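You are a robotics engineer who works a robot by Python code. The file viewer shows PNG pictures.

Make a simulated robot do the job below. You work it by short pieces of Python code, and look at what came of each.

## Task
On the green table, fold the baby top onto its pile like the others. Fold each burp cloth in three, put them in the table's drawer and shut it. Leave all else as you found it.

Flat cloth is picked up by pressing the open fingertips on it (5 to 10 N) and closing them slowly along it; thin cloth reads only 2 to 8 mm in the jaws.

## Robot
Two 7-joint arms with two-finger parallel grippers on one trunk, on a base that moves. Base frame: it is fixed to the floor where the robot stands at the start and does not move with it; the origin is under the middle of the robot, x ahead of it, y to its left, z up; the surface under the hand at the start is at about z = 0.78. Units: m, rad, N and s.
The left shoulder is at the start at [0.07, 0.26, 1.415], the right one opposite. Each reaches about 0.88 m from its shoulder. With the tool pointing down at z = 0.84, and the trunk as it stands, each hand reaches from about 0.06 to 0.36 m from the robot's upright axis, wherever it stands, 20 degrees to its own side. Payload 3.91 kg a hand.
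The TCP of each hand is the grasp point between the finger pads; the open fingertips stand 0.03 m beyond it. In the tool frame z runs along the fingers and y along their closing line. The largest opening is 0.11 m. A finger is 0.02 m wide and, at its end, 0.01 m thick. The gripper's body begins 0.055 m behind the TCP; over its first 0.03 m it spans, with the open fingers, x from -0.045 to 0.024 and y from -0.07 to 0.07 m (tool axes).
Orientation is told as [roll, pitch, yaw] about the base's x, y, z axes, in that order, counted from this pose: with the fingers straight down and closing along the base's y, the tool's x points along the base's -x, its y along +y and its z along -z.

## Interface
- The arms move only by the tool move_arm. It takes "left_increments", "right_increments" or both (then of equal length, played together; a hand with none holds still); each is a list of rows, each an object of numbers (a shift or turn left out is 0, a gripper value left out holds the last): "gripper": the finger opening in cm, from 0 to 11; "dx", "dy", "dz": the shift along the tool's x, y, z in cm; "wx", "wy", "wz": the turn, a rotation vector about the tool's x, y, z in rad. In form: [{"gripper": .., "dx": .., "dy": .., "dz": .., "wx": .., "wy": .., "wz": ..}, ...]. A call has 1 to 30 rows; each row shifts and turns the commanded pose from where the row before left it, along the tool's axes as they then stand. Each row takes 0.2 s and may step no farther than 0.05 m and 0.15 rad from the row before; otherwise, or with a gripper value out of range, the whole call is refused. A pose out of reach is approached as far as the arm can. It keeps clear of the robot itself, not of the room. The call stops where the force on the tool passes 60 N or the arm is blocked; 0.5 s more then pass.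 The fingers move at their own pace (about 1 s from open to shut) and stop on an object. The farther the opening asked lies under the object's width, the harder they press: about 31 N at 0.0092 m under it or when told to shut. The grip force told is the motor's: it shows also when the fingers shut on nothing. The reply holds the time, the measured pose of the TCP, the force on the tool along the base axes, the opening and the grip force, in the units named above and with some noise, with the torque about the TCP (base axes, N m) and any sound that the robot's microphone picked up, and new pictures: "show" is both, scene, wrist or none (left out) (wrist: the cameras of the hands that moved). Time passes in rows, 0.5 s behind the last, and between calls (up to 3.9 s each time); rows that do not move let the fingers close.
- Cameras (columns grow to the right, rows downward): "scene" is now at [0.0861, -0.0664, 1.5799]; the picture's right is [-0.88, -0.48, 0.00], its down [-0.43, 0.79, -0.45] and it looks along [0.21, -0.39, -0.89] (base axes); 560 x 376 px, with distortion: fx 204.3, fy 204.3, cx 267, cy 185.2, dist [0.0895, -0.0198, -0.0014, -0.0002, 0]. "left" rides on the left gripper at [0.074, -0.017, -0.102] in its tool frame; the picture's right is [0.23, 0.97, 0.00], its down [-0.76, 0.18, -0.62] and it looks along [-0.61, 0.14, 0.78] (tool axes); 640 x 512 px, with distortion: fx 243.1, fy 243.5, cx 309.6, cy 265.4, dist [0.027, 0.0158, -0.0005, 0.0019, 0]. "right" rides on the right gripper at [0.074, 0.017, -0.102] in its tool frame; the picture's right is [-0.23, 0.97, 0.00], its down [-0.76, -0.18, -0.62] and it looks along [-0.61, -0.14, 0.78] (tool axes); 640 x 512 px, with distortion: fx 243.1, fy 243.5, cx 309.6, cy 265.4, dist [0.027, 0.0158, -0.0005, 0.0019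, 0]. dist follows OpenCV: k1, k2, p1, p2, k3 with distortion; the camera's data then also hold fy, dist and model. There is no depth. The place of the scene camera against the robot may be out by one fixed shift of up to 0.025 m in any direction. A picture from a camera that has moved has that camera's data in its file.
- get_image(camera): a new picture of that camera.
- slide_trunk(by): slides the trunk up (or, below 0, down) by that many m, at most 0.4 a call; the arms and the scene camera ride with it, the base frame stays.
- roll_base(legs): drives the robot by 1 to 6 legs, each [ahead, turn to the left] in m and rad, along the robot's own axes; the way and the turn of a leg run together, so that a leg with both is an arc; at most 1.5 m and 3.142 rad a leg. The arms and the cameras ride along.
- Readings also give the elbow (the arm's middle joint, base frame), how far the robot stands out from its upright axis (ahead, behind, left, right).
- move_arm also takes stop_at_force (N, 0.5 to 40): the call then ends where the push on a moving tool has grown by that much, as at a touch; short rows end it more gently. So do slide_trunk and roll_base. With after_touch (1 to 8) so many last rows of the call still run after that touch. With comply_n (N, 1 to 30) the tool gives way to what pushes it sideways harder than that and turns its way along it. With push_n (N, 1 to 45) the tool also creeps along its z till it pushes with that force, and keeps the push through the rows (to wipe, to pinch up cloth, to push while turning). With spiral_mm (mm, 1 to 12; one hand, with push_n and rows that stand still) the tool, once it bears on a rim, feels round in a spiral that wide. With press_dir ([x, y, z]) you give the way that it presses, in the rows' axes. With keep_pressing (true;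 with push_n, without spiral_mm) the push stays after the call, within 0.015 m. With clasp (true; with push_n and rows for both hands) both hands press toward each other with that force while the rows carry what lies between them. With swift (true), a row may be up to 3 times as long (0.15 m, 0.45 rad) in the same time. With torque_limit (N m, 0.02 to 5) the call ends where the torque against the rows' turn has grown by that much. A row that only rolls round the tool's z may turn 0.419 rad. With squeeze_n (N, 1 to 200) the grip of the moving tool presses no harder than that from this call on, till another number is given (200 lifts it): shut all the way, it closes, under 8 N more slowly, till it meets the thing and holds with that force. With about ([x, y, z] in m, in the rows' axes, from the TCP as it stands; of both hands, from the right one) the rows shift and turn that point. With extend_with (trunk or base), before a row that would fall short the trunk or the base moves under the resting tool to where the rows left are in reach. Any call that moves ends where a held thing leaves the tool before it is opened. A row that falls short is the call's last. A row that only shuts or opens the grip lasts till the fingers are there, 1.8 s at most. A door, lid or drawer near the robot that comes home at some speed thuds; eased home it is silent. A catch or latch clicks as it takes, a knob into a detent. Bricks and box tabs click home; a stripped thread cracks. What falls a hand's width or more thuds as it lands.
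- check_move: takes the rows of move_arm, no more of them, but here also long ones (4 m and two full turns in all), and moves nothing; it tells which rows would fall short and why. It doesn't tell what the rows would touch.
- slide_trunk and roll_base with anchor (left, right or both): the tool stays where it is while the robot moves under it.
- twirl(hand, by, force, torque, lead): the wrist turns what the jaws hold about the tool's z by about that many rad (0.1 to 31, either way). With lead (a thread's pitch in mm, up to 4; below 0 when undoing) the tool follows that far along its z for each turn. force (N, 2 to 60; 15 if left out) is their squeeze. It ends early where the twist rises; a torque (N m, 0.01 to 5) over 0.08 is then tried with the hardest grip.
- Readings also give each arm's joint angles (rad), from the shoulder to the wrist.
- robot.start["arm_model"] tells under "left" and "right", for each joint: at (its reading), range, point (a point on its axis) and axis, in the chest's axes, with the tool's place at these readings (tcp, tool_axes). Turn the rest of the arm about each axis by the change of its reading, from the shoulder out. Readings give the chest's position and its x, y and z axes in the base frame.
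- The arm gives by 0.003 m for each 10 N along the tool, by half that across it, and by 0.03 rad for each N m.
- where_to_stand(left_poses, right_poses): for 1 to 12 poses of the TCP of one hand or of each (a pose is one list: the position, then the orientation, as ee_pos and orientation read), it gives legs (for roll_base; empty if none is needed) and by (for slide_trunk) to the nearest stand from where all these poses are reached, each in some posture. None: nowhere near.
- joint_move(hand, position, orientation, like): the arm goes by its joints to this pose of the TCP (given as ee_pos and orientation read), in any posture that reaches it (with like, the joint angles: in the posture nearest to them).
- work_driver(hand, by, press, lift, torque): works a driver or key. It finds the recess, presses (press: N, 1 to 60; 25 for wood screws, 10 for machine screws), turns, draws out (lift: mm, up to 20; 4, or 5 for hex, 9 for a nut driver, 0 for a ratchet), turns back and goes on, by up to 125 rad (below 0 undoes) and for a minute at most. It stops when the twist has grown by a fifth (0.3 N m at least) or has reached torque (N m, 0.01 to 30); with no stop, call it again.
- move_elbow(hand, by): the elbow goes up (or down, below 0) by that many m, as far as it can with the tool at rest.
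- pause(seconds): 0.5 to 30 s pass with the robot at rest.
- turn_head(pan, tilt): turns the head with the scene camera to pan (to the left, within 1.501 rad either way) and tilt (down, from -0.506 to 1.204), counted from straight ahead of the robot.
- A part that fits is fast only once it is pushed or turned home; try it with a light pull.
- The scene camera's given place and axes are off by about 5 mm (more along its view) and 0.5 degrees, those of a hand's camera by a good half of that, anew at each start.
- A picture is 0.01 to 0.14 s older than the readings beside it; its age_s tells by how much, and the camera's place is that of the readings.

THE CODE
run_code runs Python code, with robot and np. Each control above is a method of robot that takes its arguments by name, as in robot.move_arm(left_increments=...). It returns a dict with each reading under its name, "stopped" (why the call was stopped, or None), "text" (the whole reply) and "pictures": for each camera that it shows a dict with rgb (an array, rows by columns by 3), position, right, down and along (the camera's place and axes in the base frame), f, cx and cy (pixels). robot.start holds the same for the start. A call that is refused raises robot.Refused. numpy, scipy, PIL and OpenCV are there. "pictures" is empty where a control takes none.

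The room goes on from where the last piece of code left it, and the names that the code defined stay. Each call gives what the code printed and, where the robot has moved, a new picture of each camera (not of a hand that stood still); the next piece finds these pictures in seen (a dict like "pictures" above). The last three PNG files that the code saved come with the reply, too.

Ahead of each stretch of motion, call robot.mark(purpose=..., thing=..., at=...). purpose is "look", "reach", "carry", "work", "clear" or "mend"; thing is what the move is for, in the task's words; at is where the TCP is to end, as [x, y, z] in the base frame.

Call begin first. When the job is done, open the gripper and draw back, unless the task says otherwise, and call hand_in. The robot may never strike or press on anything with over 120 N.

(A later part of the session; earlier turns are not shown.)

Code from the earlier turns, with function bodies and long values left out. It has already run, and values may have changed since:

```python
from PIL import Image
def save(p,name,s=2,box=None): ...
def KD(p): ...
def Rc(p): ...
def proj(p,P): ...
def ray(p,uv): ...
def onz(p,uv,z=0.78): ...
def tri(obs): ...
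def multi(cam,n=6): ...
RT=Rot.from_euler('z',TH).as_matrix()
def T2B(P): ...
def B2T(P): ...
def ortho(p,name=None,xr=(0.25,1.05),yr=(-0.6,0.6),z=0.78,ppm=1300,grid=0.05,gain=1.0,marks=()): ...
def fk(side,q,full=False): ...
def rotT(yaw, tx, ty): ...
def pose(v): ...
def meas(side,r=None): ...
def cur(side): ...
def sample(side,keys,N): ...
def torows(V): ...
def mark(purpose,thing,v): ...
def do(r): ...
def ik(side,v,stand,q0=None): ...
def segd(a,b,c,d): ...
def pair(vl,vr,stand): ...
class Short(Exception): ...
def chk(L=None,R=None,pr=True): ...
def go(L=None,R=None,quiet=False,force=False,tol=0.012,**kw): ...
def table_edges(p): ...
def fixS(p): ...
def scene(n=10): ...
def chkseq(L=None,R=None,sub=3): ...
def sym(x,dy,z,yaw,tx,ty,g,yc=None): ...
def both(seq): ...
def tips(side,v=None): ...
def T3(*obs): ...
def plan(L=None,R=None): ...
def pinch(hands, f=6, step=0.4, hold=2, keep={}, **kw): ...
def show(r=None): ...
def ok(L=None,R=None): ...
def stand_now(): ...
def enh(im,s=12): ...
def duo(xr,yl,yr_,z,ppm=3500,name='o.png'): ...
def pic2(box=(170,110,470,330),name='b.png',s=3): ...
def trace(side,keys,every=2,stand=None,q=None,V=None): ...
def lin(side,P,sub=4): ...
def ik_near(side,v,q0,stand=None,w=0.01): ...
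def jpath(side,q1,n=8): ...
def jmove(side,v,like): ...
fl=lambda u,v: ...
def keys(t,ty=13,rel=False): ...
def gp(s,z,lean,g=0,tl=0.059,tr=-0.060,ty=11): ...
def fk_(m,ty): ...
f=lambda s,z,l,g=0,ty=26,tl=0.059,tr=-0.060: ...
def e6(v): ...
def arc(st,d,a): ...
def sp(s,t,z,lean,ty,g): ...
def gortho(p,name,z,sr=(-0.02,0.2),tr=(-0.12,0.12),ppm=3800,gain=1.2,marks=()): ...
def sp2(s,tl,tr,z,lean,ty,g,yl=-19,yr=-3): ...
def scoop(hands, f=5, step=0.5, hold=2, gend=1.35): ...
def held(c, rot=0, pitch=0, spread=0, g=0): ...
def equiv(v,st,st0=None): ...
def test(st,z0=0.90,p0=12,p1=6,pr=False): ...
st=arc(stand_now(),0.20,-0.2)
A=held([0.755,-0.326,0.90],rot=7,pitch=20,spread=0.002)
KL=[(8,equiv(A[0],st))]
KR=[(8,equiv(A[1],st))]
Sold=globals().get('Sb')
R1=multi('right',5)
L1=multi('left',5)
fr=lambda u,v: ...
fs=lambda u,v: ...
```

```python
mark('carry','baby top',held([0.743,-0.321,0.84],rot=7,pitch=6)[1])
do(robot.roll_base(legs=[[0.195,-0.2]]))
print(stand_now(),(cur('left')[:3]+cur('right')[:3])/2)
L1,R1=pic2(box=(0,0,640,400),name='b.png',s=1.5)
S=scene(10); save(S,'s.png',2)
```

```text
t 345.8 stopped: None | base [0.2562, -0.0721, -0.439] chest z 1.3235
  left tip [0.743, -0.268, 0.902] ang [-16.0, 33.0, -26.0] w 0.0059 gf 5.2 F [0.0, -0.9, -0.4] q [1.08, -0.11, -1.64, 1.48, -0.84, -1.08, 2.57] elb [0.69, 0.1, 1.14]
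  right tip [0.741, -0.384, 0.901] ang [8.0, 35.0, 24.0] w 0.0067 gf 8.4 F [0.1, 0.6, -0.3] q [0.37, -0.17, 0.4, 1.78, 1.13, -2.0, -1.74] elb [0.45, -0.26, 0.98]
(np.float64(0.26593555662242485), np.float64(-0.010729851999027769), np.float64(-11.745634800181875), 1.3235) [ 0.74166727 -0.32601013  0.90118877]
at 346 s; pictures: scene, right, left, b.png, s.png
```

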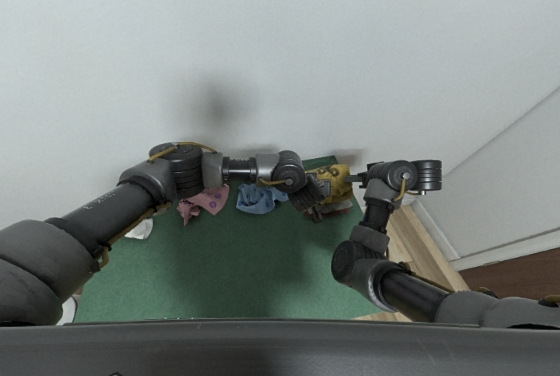

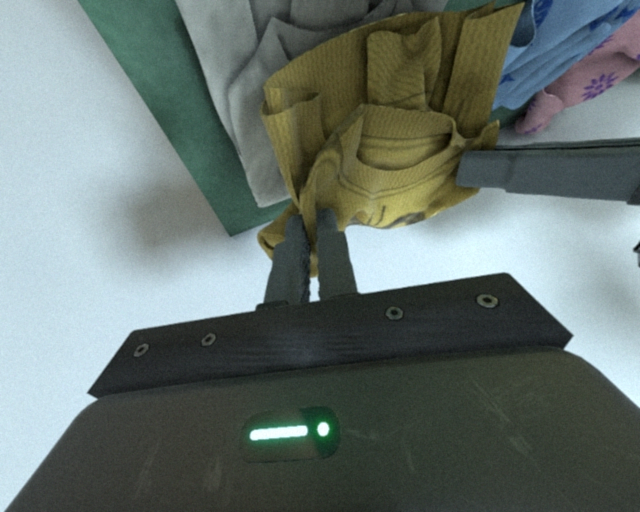

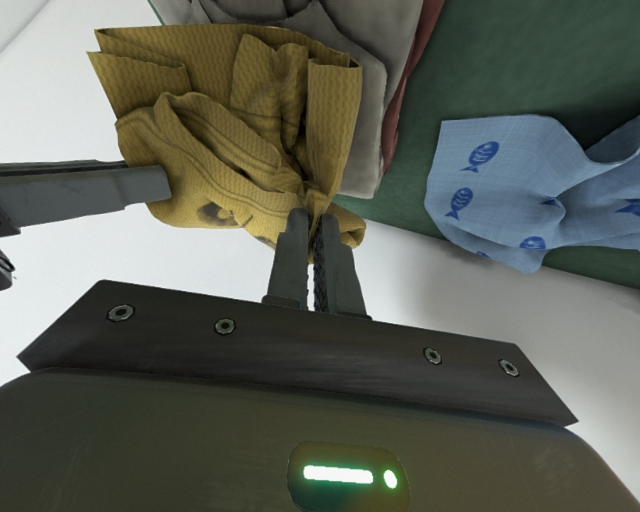

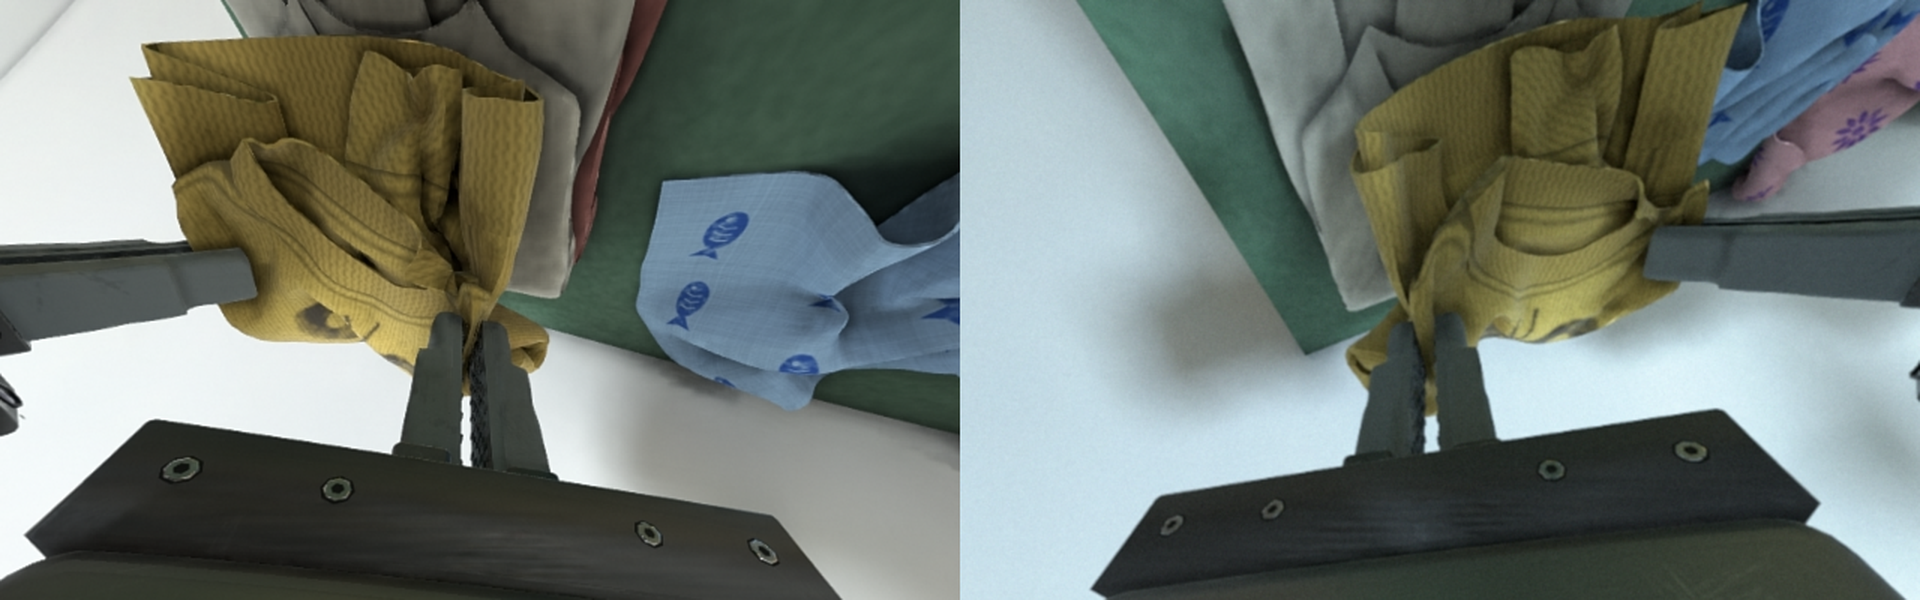

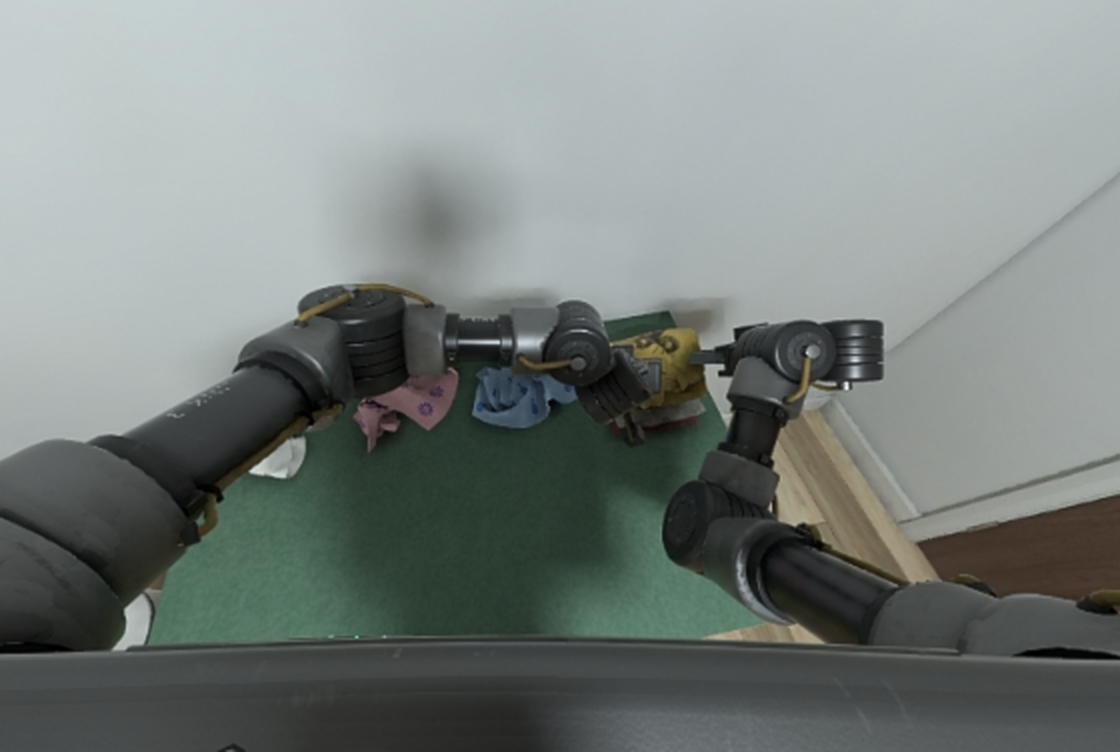

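```python
print('far R',B2T(onz(R1,np.array([[(1347-960)/1.5,310/1.5]]),0.822)).round(3),'table corner',B2T(onz(R1,np.array([[(1306-960)/1.5,354/1.5]]),0.78)).round(3))
print('far L',B2T(onz(L1,np.array([[560/1.5,297/1.5]]),0.82)).round(3),'shoulder L',B2T(onz(L1,np.array([[578/1.5,96/1.5]]),0.82)).round(3))
ortho(L1,'l.png',xr=(0.66,0.88),yr=(-0.34,-0.18),z=0.82,ppm=3500,grid=0.02,gain=1.3); ortho(R1,'r.png',xr=(0.66,0.88),yr=(-0.46,-0.30),z=0.815,ppm=3500,grid=0.02,gain=1.5)
for p1 in (4,7,10):
    B=held([0.743,-0.322,0.841],rot=7,pitch=p1,spread=0.002); M=held([0.746,-0.323,0.872],rot=7,pitch=(p1+16)/2,spread=0.002)
    print(p1,ok([(3,M[0]),(7,B[0])],[(3,M[1]),(7,B[1])]))
```

```text
far R [[ 0.824 -0.401  0.822]] table corner [[ 0.939 -0.445  0.78 ]]
far L [[ 0.82  -0.249  0.82 ]] shoulder L [[ 0.704 -0.252  0.82 ]]
4 True
7 True
10 True
at 346 s; pictures: scene, l.png, r.png
```

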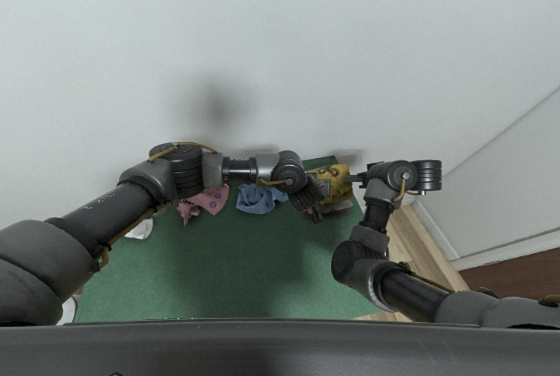

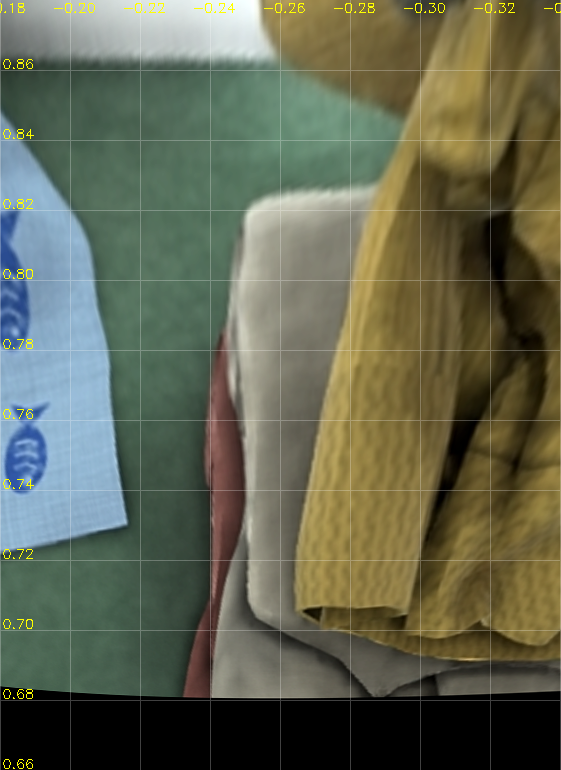

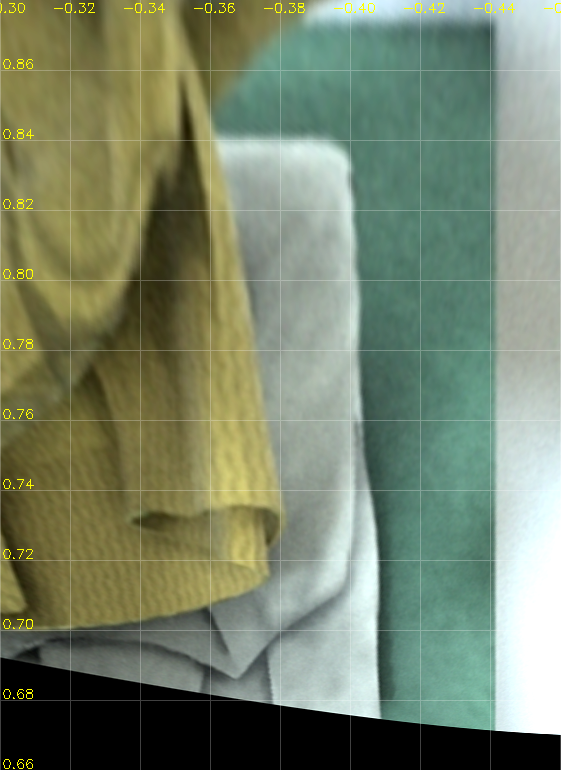

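```python
M=held([0.735,-0.323,0.876],rot=7,pitch=15,spread=0.002); B=held([0.744,-0.323,0.837],rot=7,pitch=5,spread=0.002)
KL=[(3,M[0]),(8,B[0])];KR=[(3,M[1]),(8,B[1])]
if chk(KL,KR):
    go(KL,KR)
    L1,R1=pic2(box=(0,0,640,330),name='b.png',s=1.5)
```

```text
CHECK: every row is in reach
t 348.1 stopped: None | base [0.2562, -0.0721, -0.439] chest z 1.3226
  left tip [0.744, -0.265, 0.84] ang [-13.0, 19.0, -25.0] w 0.006 gf 6.6 F [-1.6, 0.2, 4.5] q [1.02, -0.09, -1.6, 1.27, -0.78, -0.75, 2.48] elb [0.69, 0.1, 1.13]
  right tip [0.743, -0.382, 0.838] ang [5.0, 21.0, 24.0] w 0.0068 gf 9.0 F [-1.7, -0.7, 5.0] q [0.41, -0.12, 0.32, 1.52, 1.08, -1.92, -1.59] elb [0.46, -0.28, 0.99]
at 348 s; pictures: scene, right, left, b.png
```

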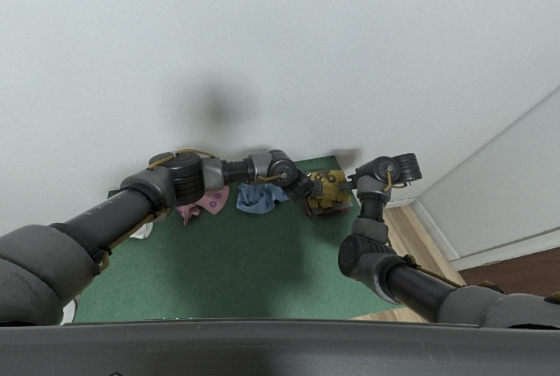

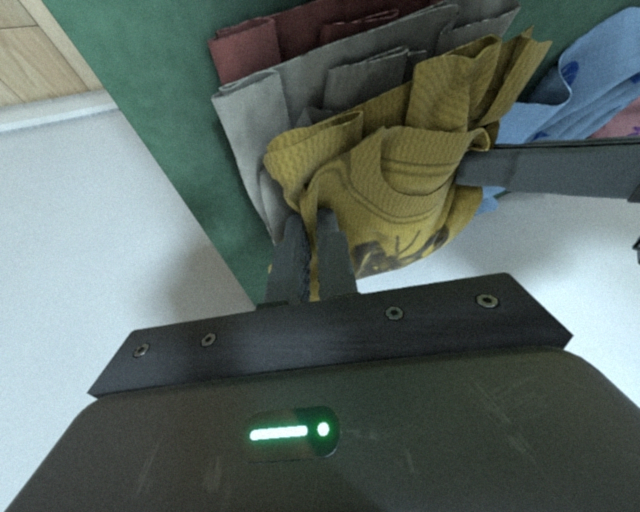

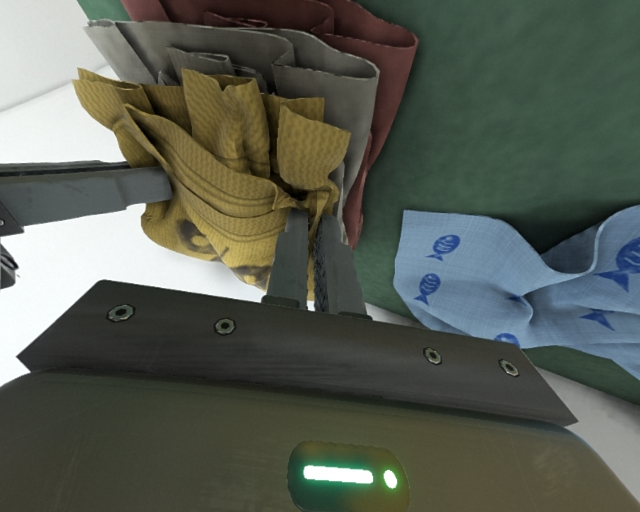

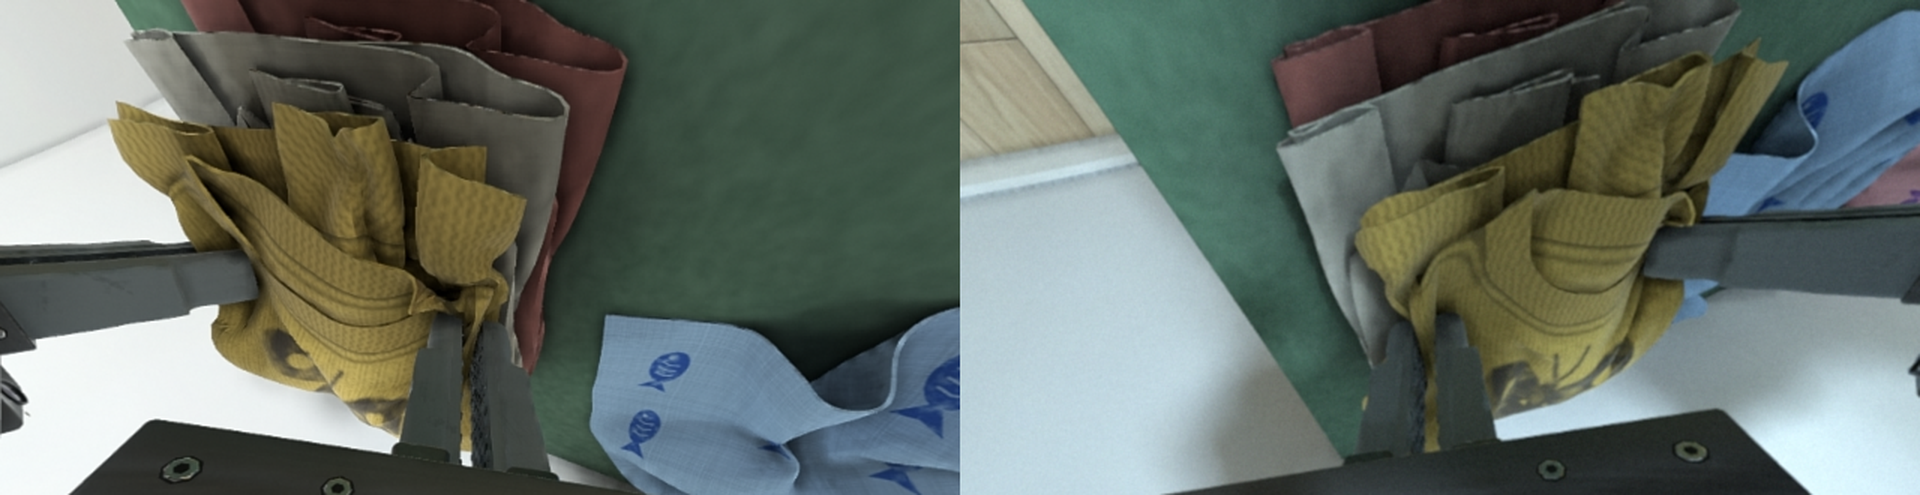

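```python
print('hem R',T3((L1,(79,69)),(R1,(268,140))),'hem L',T3((L1,(350,132)),(R1,(551,41))),'cuff',T3((L1,(182,70)),(R1,(414,65))))
print('cream R',T3((L1,(86,27)),(R1,(213,99))),'cream L',T3((L1,(378,68)),(R1,(520,6))),'cream cuff',T3((L1,(168,48)),(R1,(328,68))))
S=scene(12); ortho(S,'s.png',xr=(0.62,0.90),yr=(-0.47,-0.17),z=0.84,ppm=3200,grid=0.02,gain=1.8)
```

```text
hem R (array([ 0.681, -0.395,  0.837]), [[1.1, 4.0], [-1.4, -4.5]]) hem L (array([ 0.686, -0.244,  0.836]), [[-0.8, 3.4], [0.9, -3.4]]) cuff (array([ 0.674, -0.325,  0.833]), [[0.6, 4.3], [0.2, -4.6]])
cream R (array([ 0.673, -0.408,  0.812]), [[1.9, 5.1], [-2.1, -5.7]]) cream L (array([ 0.676, -0.243,  0.81 ]), [[-2.6, 10.7], [3.4, -10.4]]) cream cuff (array([ 0.675, -0.354,  0.811]), [[0.7, 3.3], [-0.4, -3.6]])
at 348 s; pictures: s.png
```

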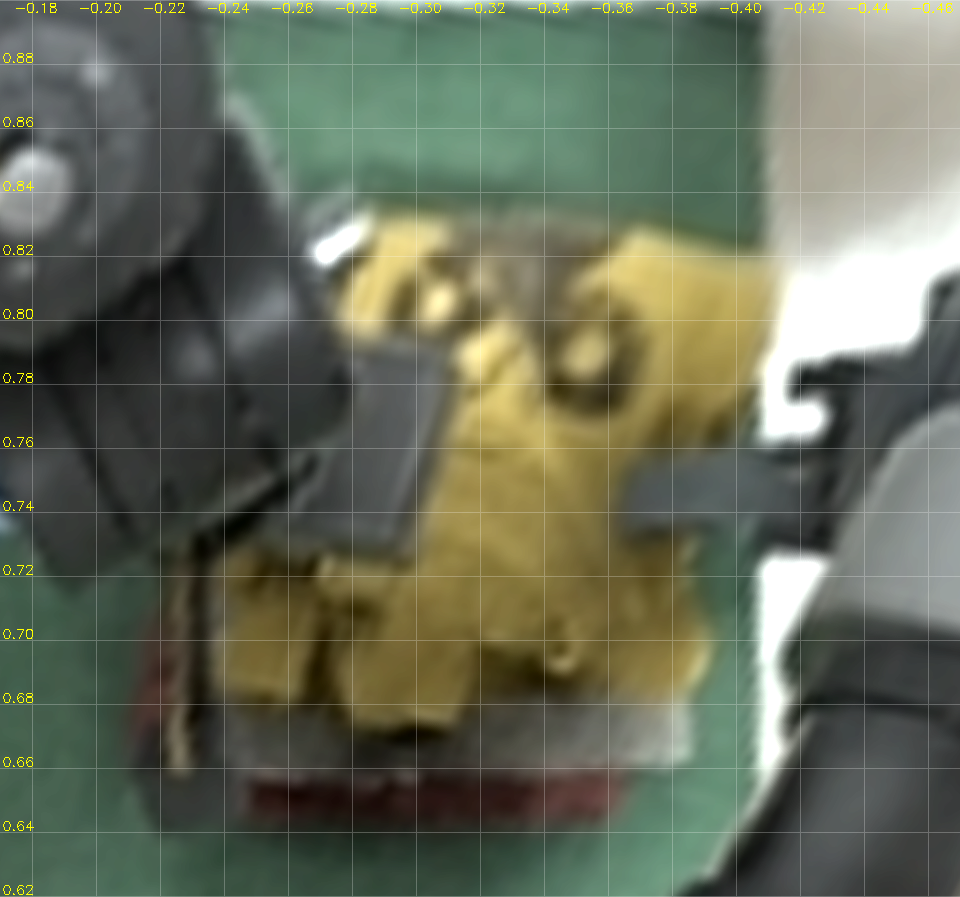

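```python
def unscoop(side,g,base):
    M=RT.T@rotT(*base[3:6]); c=M[:,1]*(-np.sign(M[2,1])); v=np.array(base,float).copy(); v[:3]+=np.array([c[0],c[1],-c[2]])*(g-0.7)/200; v[6]=g; return v
B=held([0.742,-0.323,0.843],rot=7,pitch=5,spread=0.003)
ks={}
for s,b,sg in (('left',B[0],1),('right',B[1],-1)):
    e=unscoop(s,4.2,b); u=e.copy(); u[:3]+=[-0.004,sg*0.012,0.022]; w=e.copy(); w[:3]+=[-0.015,sg*0.04,0.05]; w[4]+=6
    ks[s]=[(1,b),(2,unscoop(s,1.8,b)),(3,unscoop(s,3.0,b)),(4,e),(5,e),(7,u),(10,w)]
mark('clear','baby top',ks['right'][-1][1])
if chk(ks['left'],ks['right']):
    go(ks['left'],ks['right'])
    L1,R1=pic2(box=(0,0,640,330),name='b.png',s=1.5)
    S=scene(12); ortho(S,'s.png',xr=(0.62,0.90),yr=(-0.47,-0.17),z=0.84,ppm=3200,grid=0.02,gain=1.6)
```

```text
CHECK: every row is in reach
t 350.7 stopped: None | base [0.2562, -0.0721, -0.439] chest z 1.3234
  left tip [0.735, -0.208, 0.897] ang [-13.0, 25.0, -25.0] w 0.0419 gf 0.1 F [0.2, -0.8, -0.3] q [1.02, 0.04, -1.48, 1.64, -1.09, -1.0, 2.71] elb [0.7, 0.15, 1.13]
  right tip [0.73, -0.438, 0.896] ang [5.0, 27.0, 24.0] w 0.0423 gf 0.1 F [0.2, 0.8, -0.1] q [0.48, -0.19, 0.69, 1.73, 0.46, -2.01, -1.3] elb [0.48, -0.27, 1.0]
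at 351 s; pictures: scene, right, left, b.png, s.png
```

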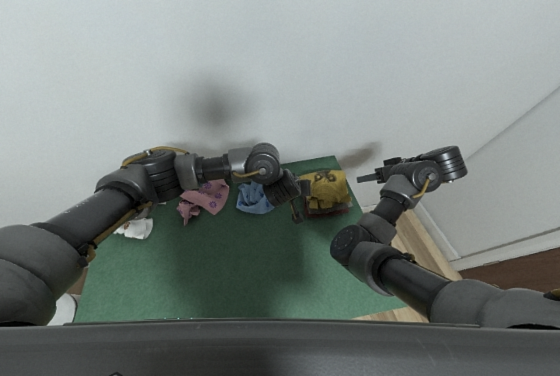

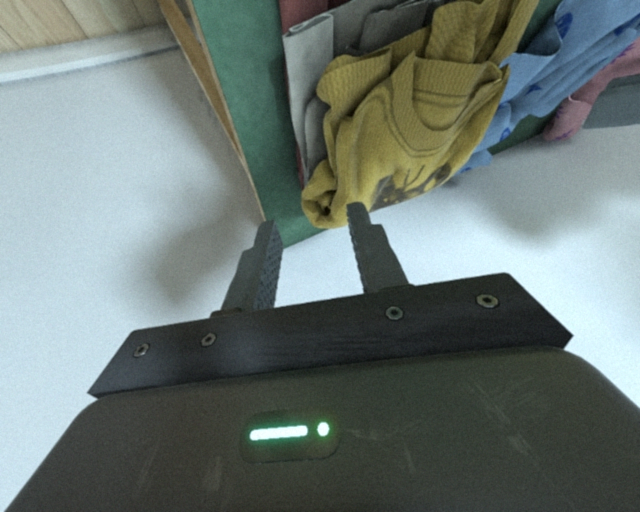

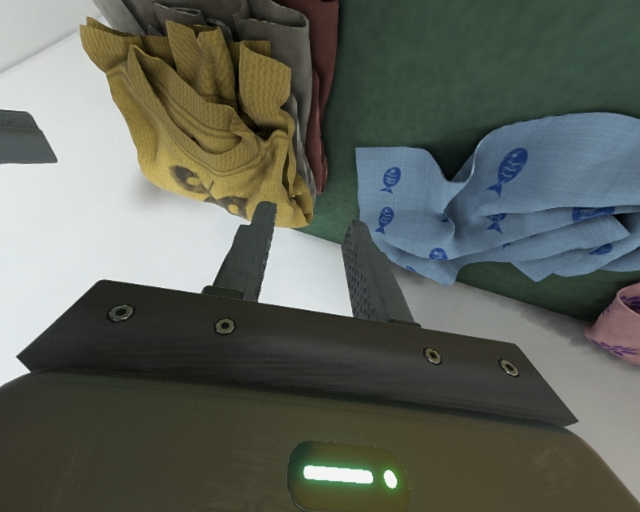

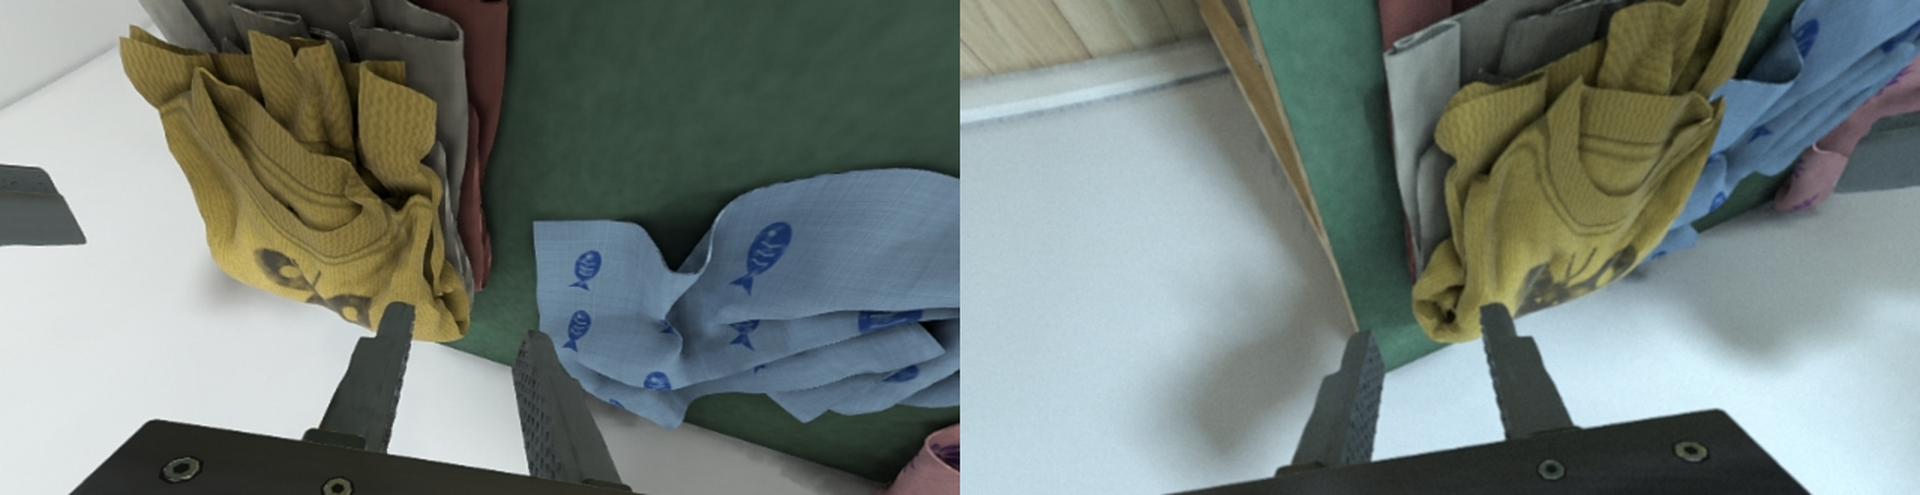

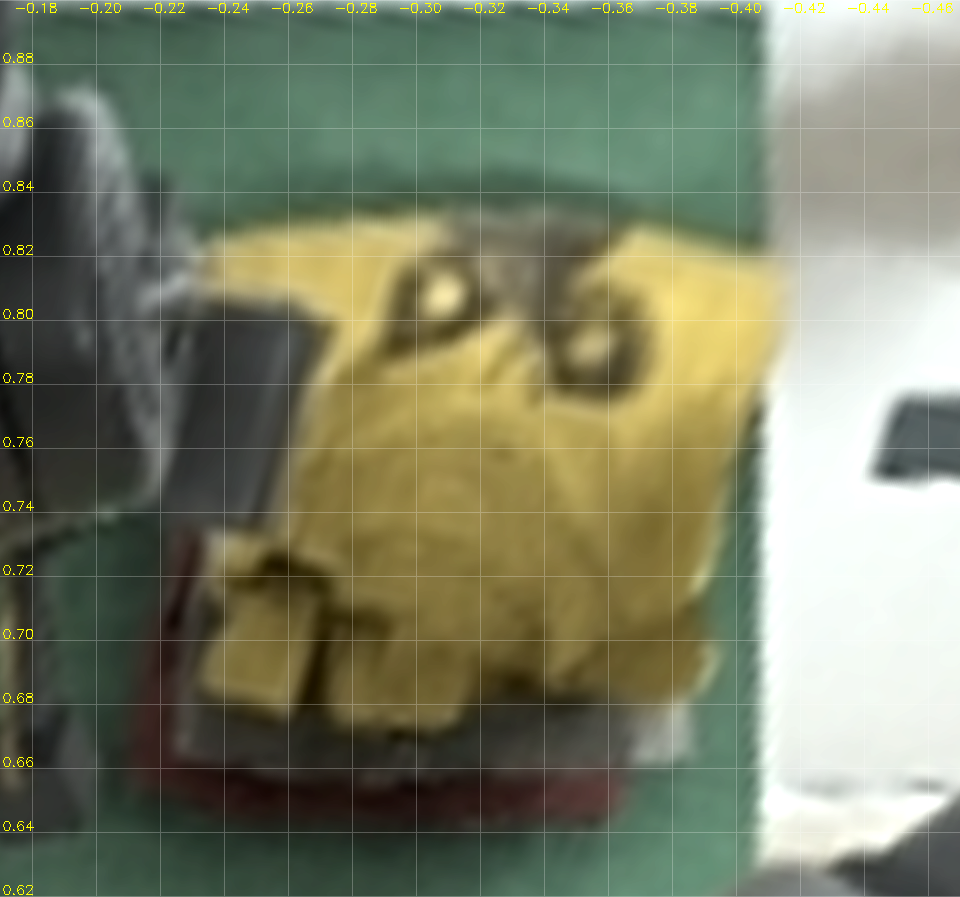

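```python
L1=multi('left',6);R1=multi('right',6)
g=lambda p,k:{**p,'rgb':np.clip(p['rgb']*float(k),0,255).astype(np.uint8)}
save(g(L1,1.25),'l.png',5,box=(70,0,350,240)); save(g(R1,1.6),'r.png',5,box=(270,0,550,240))
```

```text
at 351 s; pictures: l.png, r.png
```

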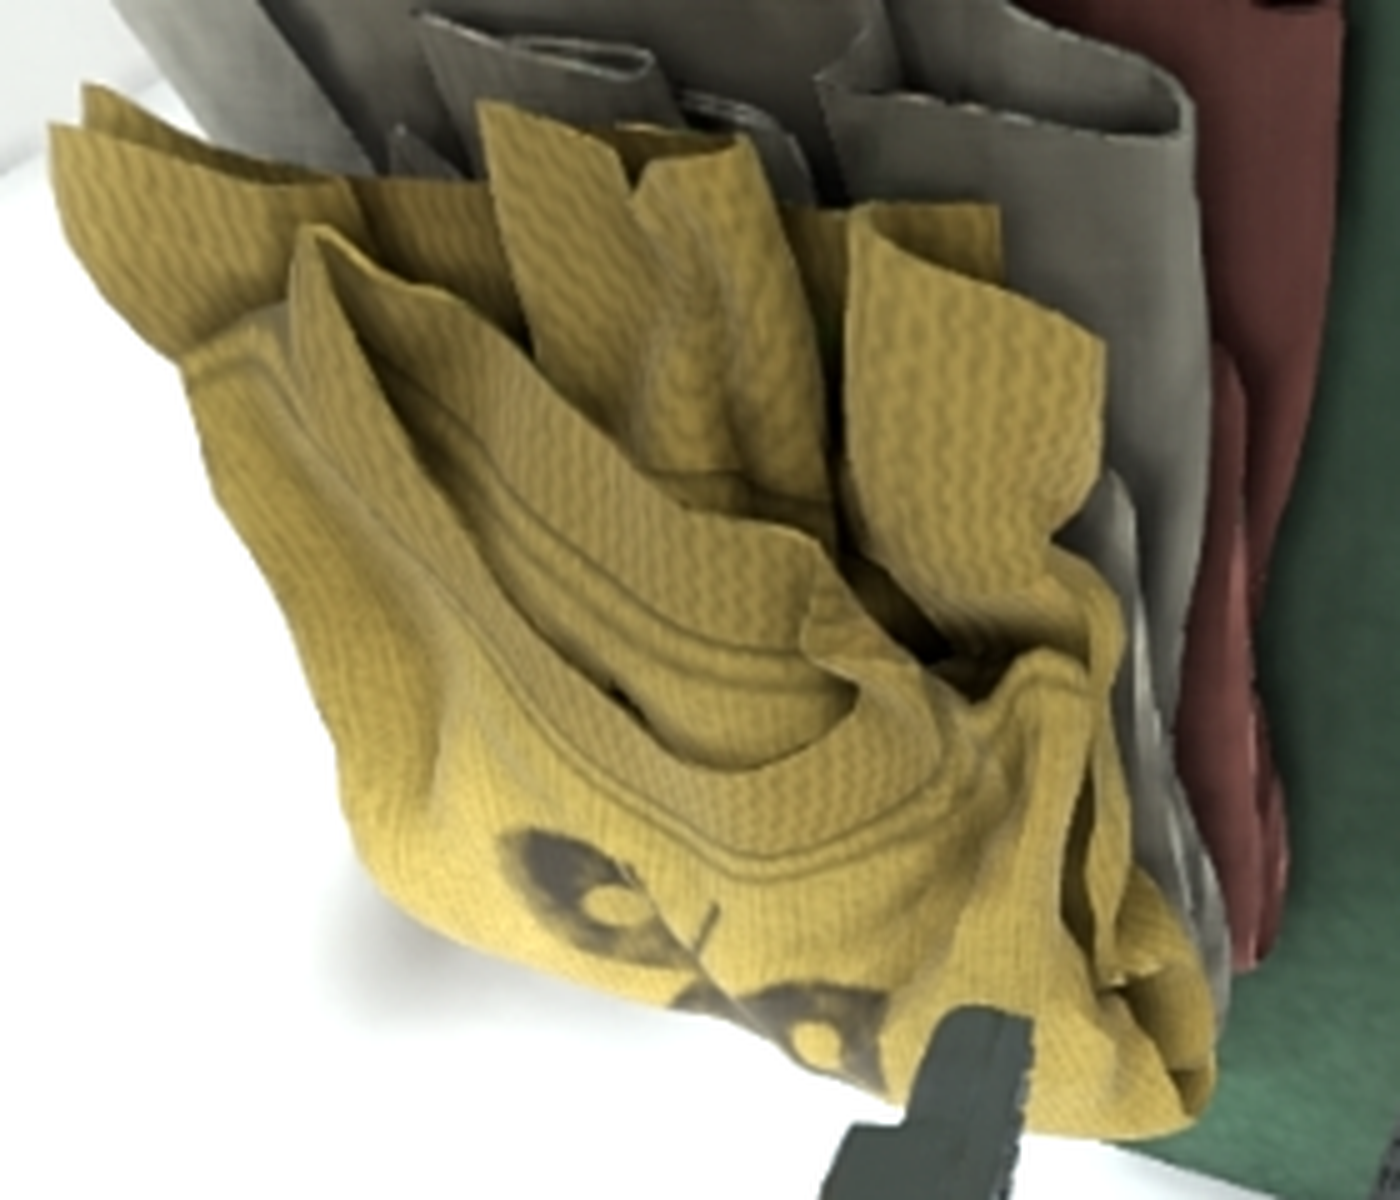

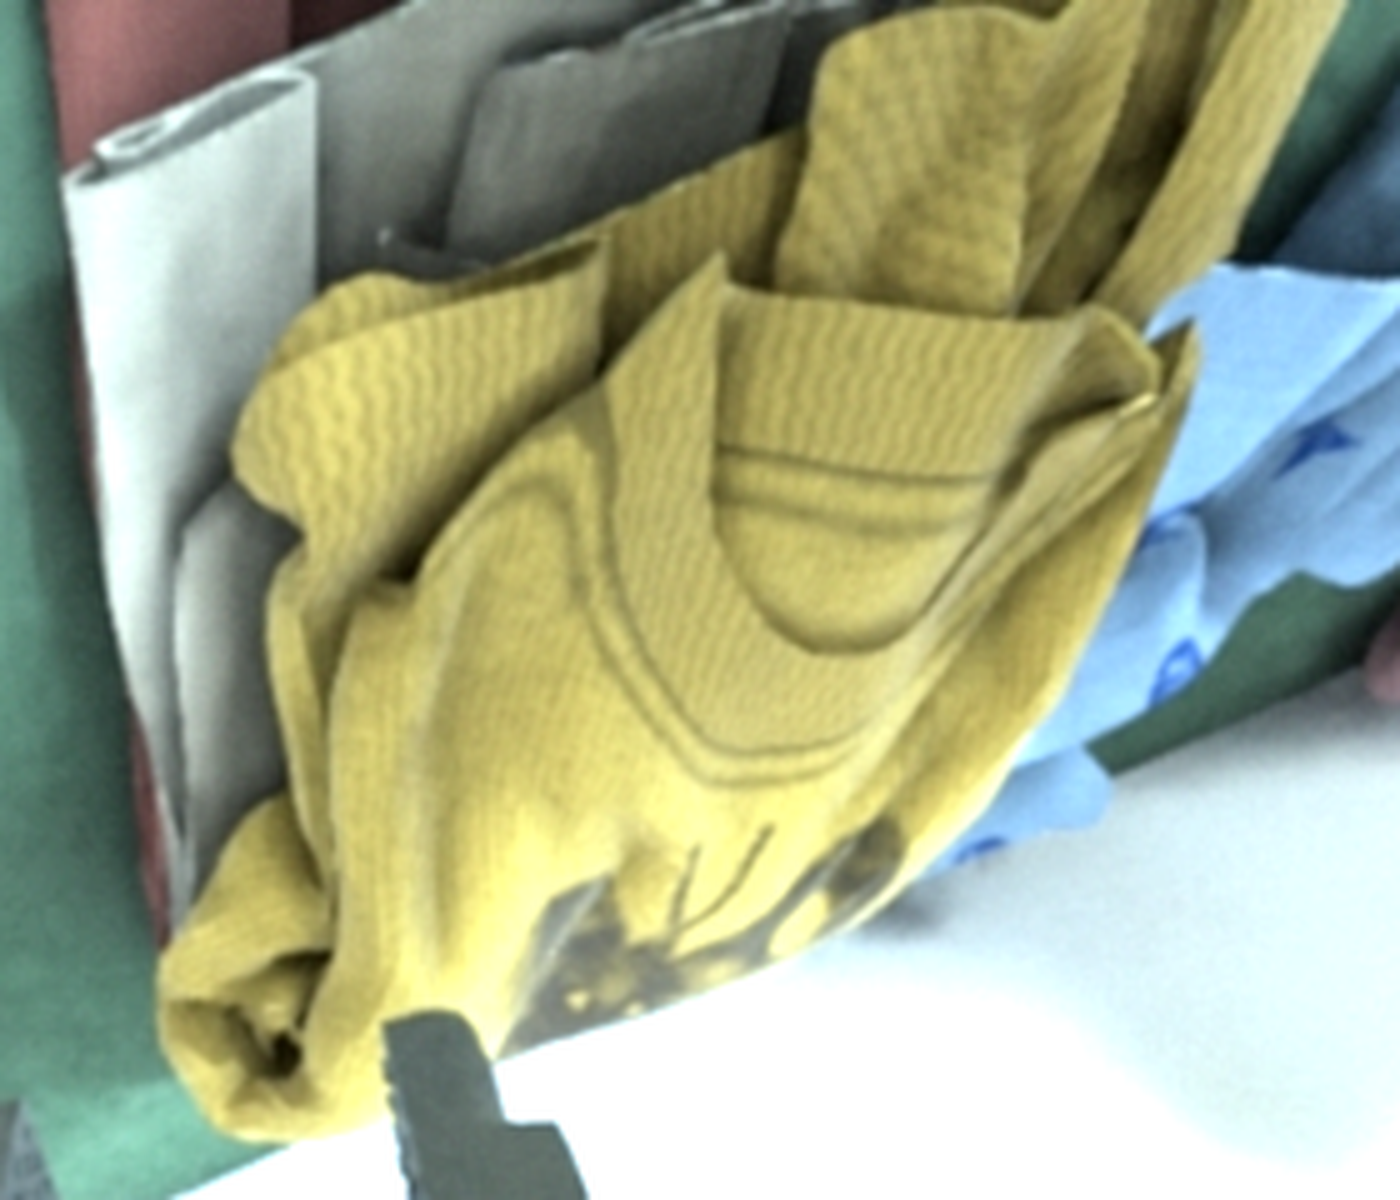

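```python
fl=lambda u,v:(L1,(70+u/5,v/5)); fr=lambda u,v:(R1,(270+u/5,v/5))
for n,a,b in (('eye L',fl(818,1045),fr(800,925)),('antenna L',fl(717,905),fr(770,828)),('antenna R',fl(628,865),fr(695,848)),('collar R',fl(318,226),fr(720,255)),('L shoulder',fl(1045,655),fr(1192,322)),('hem flap R',fl(345,180),fr(603,240)),('collar front',fl(760,868),fr(780,770))):
    print(n,T3(a,b))
```

```text
eye L (array([ 0.783, -0.302,  0.873]), [[-0.3, 1.0], [-0.3, -1.0]])
antenna L (array([ 0.759, -0.316,  0.867]), [[-0.3, 1.2], [-0.3, -1.2]])
antenna R (array([ 0.755, -0.333,  0.867]), [[-0.2, 1.3], [-0.4, -1.3]])
collar R (array([ 0.681, -0.345,  0.847]), [[1.2, 4.8], [0.2, -5.2]])
L shoulder (array([ 0.714, -0.251,  0.847]), [[-0.4, 2.8], [0.4, -2.9]])
hem flap R (array([ 0.682, -0.352,  0.835]), [[1.3, 5.1], [0.1, -5.5]])
collar front (array([ 0.755, -0.31 ,  0.86 ]), [[-0.2, 1.2], [-0.3, -1.2]])
at 351 s; pictures: none, as the robot has not moved
```

```python
vh=[0.765,-0.324,0.93,0,6,0,1.3]
q,e=ik_near('right',vh,[1.3,0.45,-1.6,1.3,-1.1,0,2.0]); print(q.round(2),e); jpath('right',q,10)
chk(R=[(5,[0.75,-0.39,0.92,3,24,12,1.3]),(9,[0.765,-0.324,0.89,0,22,4,1.3]),(12,[0.765,-0.324,0.845,0,20,0,1.3])])
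ortho(L1,'l.png',xr=(0.68,0.98),yr=(-0.25,0.08),z=0.795,ppm=3000,grid=0.02,gain=1.4)
```

```text
[ 1.41  0.5  -1.65  1.61 -1.35 -0.23  2.46] 6.211824408194574e-06
  tip [ 0.727 -0.438  0.896] z [ 0.44  0.39 -0.81] elb [ 0.48 -0.27  1.  ]
  tip [ 0.812 -0.466  0.972] z [ 0.51  0.13 -0.85] elb [ 0.51 -0.3   1.02]
  tip [ 0.891 -0.461  1.068] z [ 0.65 -0.09 -0.76] elb [ 0.53 -0.32  1.04]
  tip [ 0.953 -0.417  1.163] z [ 0.81 -0.18 -0.56] elb [ 0.56 -0.34  1.07]
  tip [ 0.99  -0.339  1.233] z [ 0.92 -0.11 -0.37] elb [ 0.57 -0.37  1.1 ]
  tip [ 1.    -0.246  1.257] z [ 0.96  0.06 -0.26] elb [ 0.59 -0.39  1.12]
  tip [ 0.987 -0.168  1.228] z [ 0.92  0.25 -0.29] elb [ 0.59 -0.41  1.15]
  tip [ 0.955 -0.129  1.155] z [ 0.81  0.37 -0.45] elb [ 0.6  -0.43  1.18]
  tip [ 0.907 -0.146  1.063] z [ 0.63  0.37 -0.68] elb [ 0.6  -0.45  1.21]
  tip [ 0.844 -0.217  0.98 ] z [ 0.39  0.22 -0.89] elb [ 0.59 -0.48  1.24]
  tip [ 0.765 -0.324  0.93 ] z [ 0.1   0.   -0.99] elb [ 0.59 -0.5   1.27]
CHECK: every row is in reach
at 351 s; pictures: scene, l.png
```

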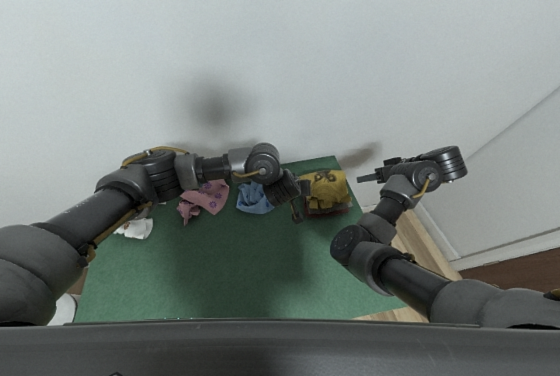

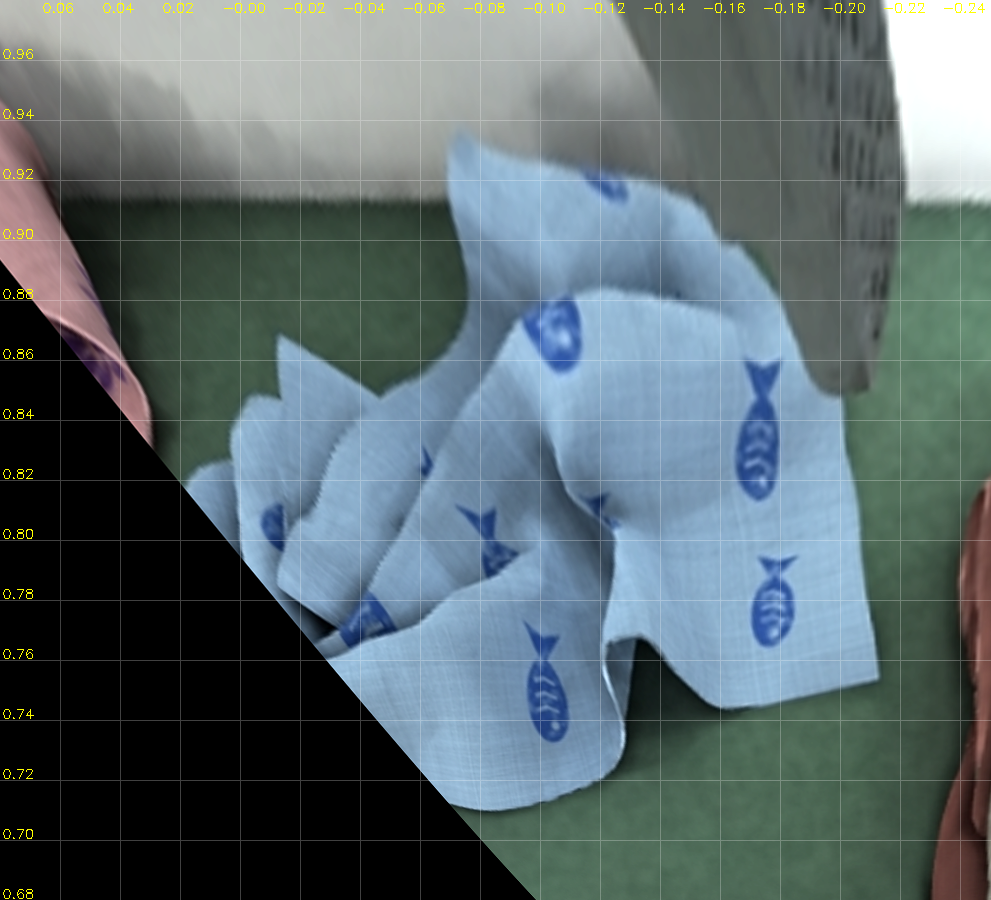

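```python
KR=[(4,[0.745,-0.395,0.915,3,25,14,1.3]),(8,[0.764,-0.326,0.895,0,22,3,1.3]),(12,[0.767,-0.322,0.847,-2,20,0,1.3])]
KL=[(4,[0.72,-0.12,0.93,-18,26,-22,4]),(10,[0.71,0.0,0.95,-25,26,-15,4])]
mark('work','baby top',KR[-1][1])
if chk(KL,KR):
    go(KL,KR)
    Ra=multi('right',2)
    v=KR[-1][1]
    go(R=[(8,[0.767,-0.322,0.845,-2,20,0,11])])
    Rb=multi('right',2)
    Image.fromarray(np.hstack([g(Ra,1.4)['rgb'][:330,100:560],g(Rb,1.4)['rgb'][:330,100:560]])).resize((1840,660),Image.LANCZOS).save('b.png')
```

```text
CHECK: left hand would fall short: row 4, 5, 6, 7, 8, 10 (row 4: joint 5, 7 at its end (1 is at the shoulder); short by 0.024 m and 0.035 rad; another posture of the arm reaches the last pose; with extend_with the robot looks for a place from which the rows are in reach)
at 351 s; pictures: scene
```

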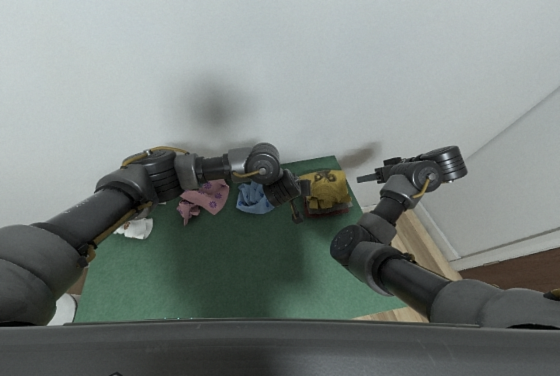

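```python
KL=[(4,[0.735,-0.13,0.92,-32,20,-24,4]),(11,[0.76,0.03,0.94,-65,10,-20,4])]
if chk(KL,KR):
    go(KL,KR)
    Ra=multi('right',2)
    go(R=[(8,[0.767,-0.322,0.845,-2,20,0,11])])
    Rb=multi('right',2)
    Image.fromarray(np.hstack([g(Ra,1.4)['rgb'][:330,100:560],g(Rb,1.4)['rgb'][:330,100:560]])).resize((1840,660),Image.LANCZOS).save('b.png')
```

```text
CHECK: every row is in reach
t 353.6 stopped: None | base [0.2562, -0.0721, -0.439] chest z 1.3234
  left tip [0.758, 0.03, 0.941] ang [-65.0, 11.0, -20.0] w 0.0419 gf 0.1 F [0.1, -0.9, -0.1] q [1.23, 0.64, -1.5, 2.08, -1.22, -0.48, 1.94] elb [0.73, 0.36, 1.22]
  right tip [0.766, -0.322, 0.847] ang [-2.0, 20.0, -0.0] w 0.0125 gf 0.0 F [-0.0, 0.1, 1.8] q [0.23, -0.02, -0.18, 1.75, 0.37, -1.63, -0.35] elb [0.4, -0.29, 0.96]
t 361.4 stopped: None | base [0.2562, -0.0721, -0.439] chest z 1.3233
  left tip [0.758, 0.03, 0.941] ang [-65.0, 10.0, -20.0] w 0.0419 gf 0.1 F [0.3, -0.9, -0.4] q [1.23, 0.64, -1.5, 2.08, -1.22, -0.48, 1.94] elb [0.73, 0.36, 1.22]
  right tip [0.767, -0.322, 0.845] ang [-2.0, 20.0, -0.0] w 0.1098 gf 0.0 F [-0.4, 0.3, 1.7] q [0.24, -0.03, -0.18, 1.73, 0.37, -1.63, -0.36] elb [0.4, -0.29, 0.96]
at 361 s; pictures: scene, right, left, b.png
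```

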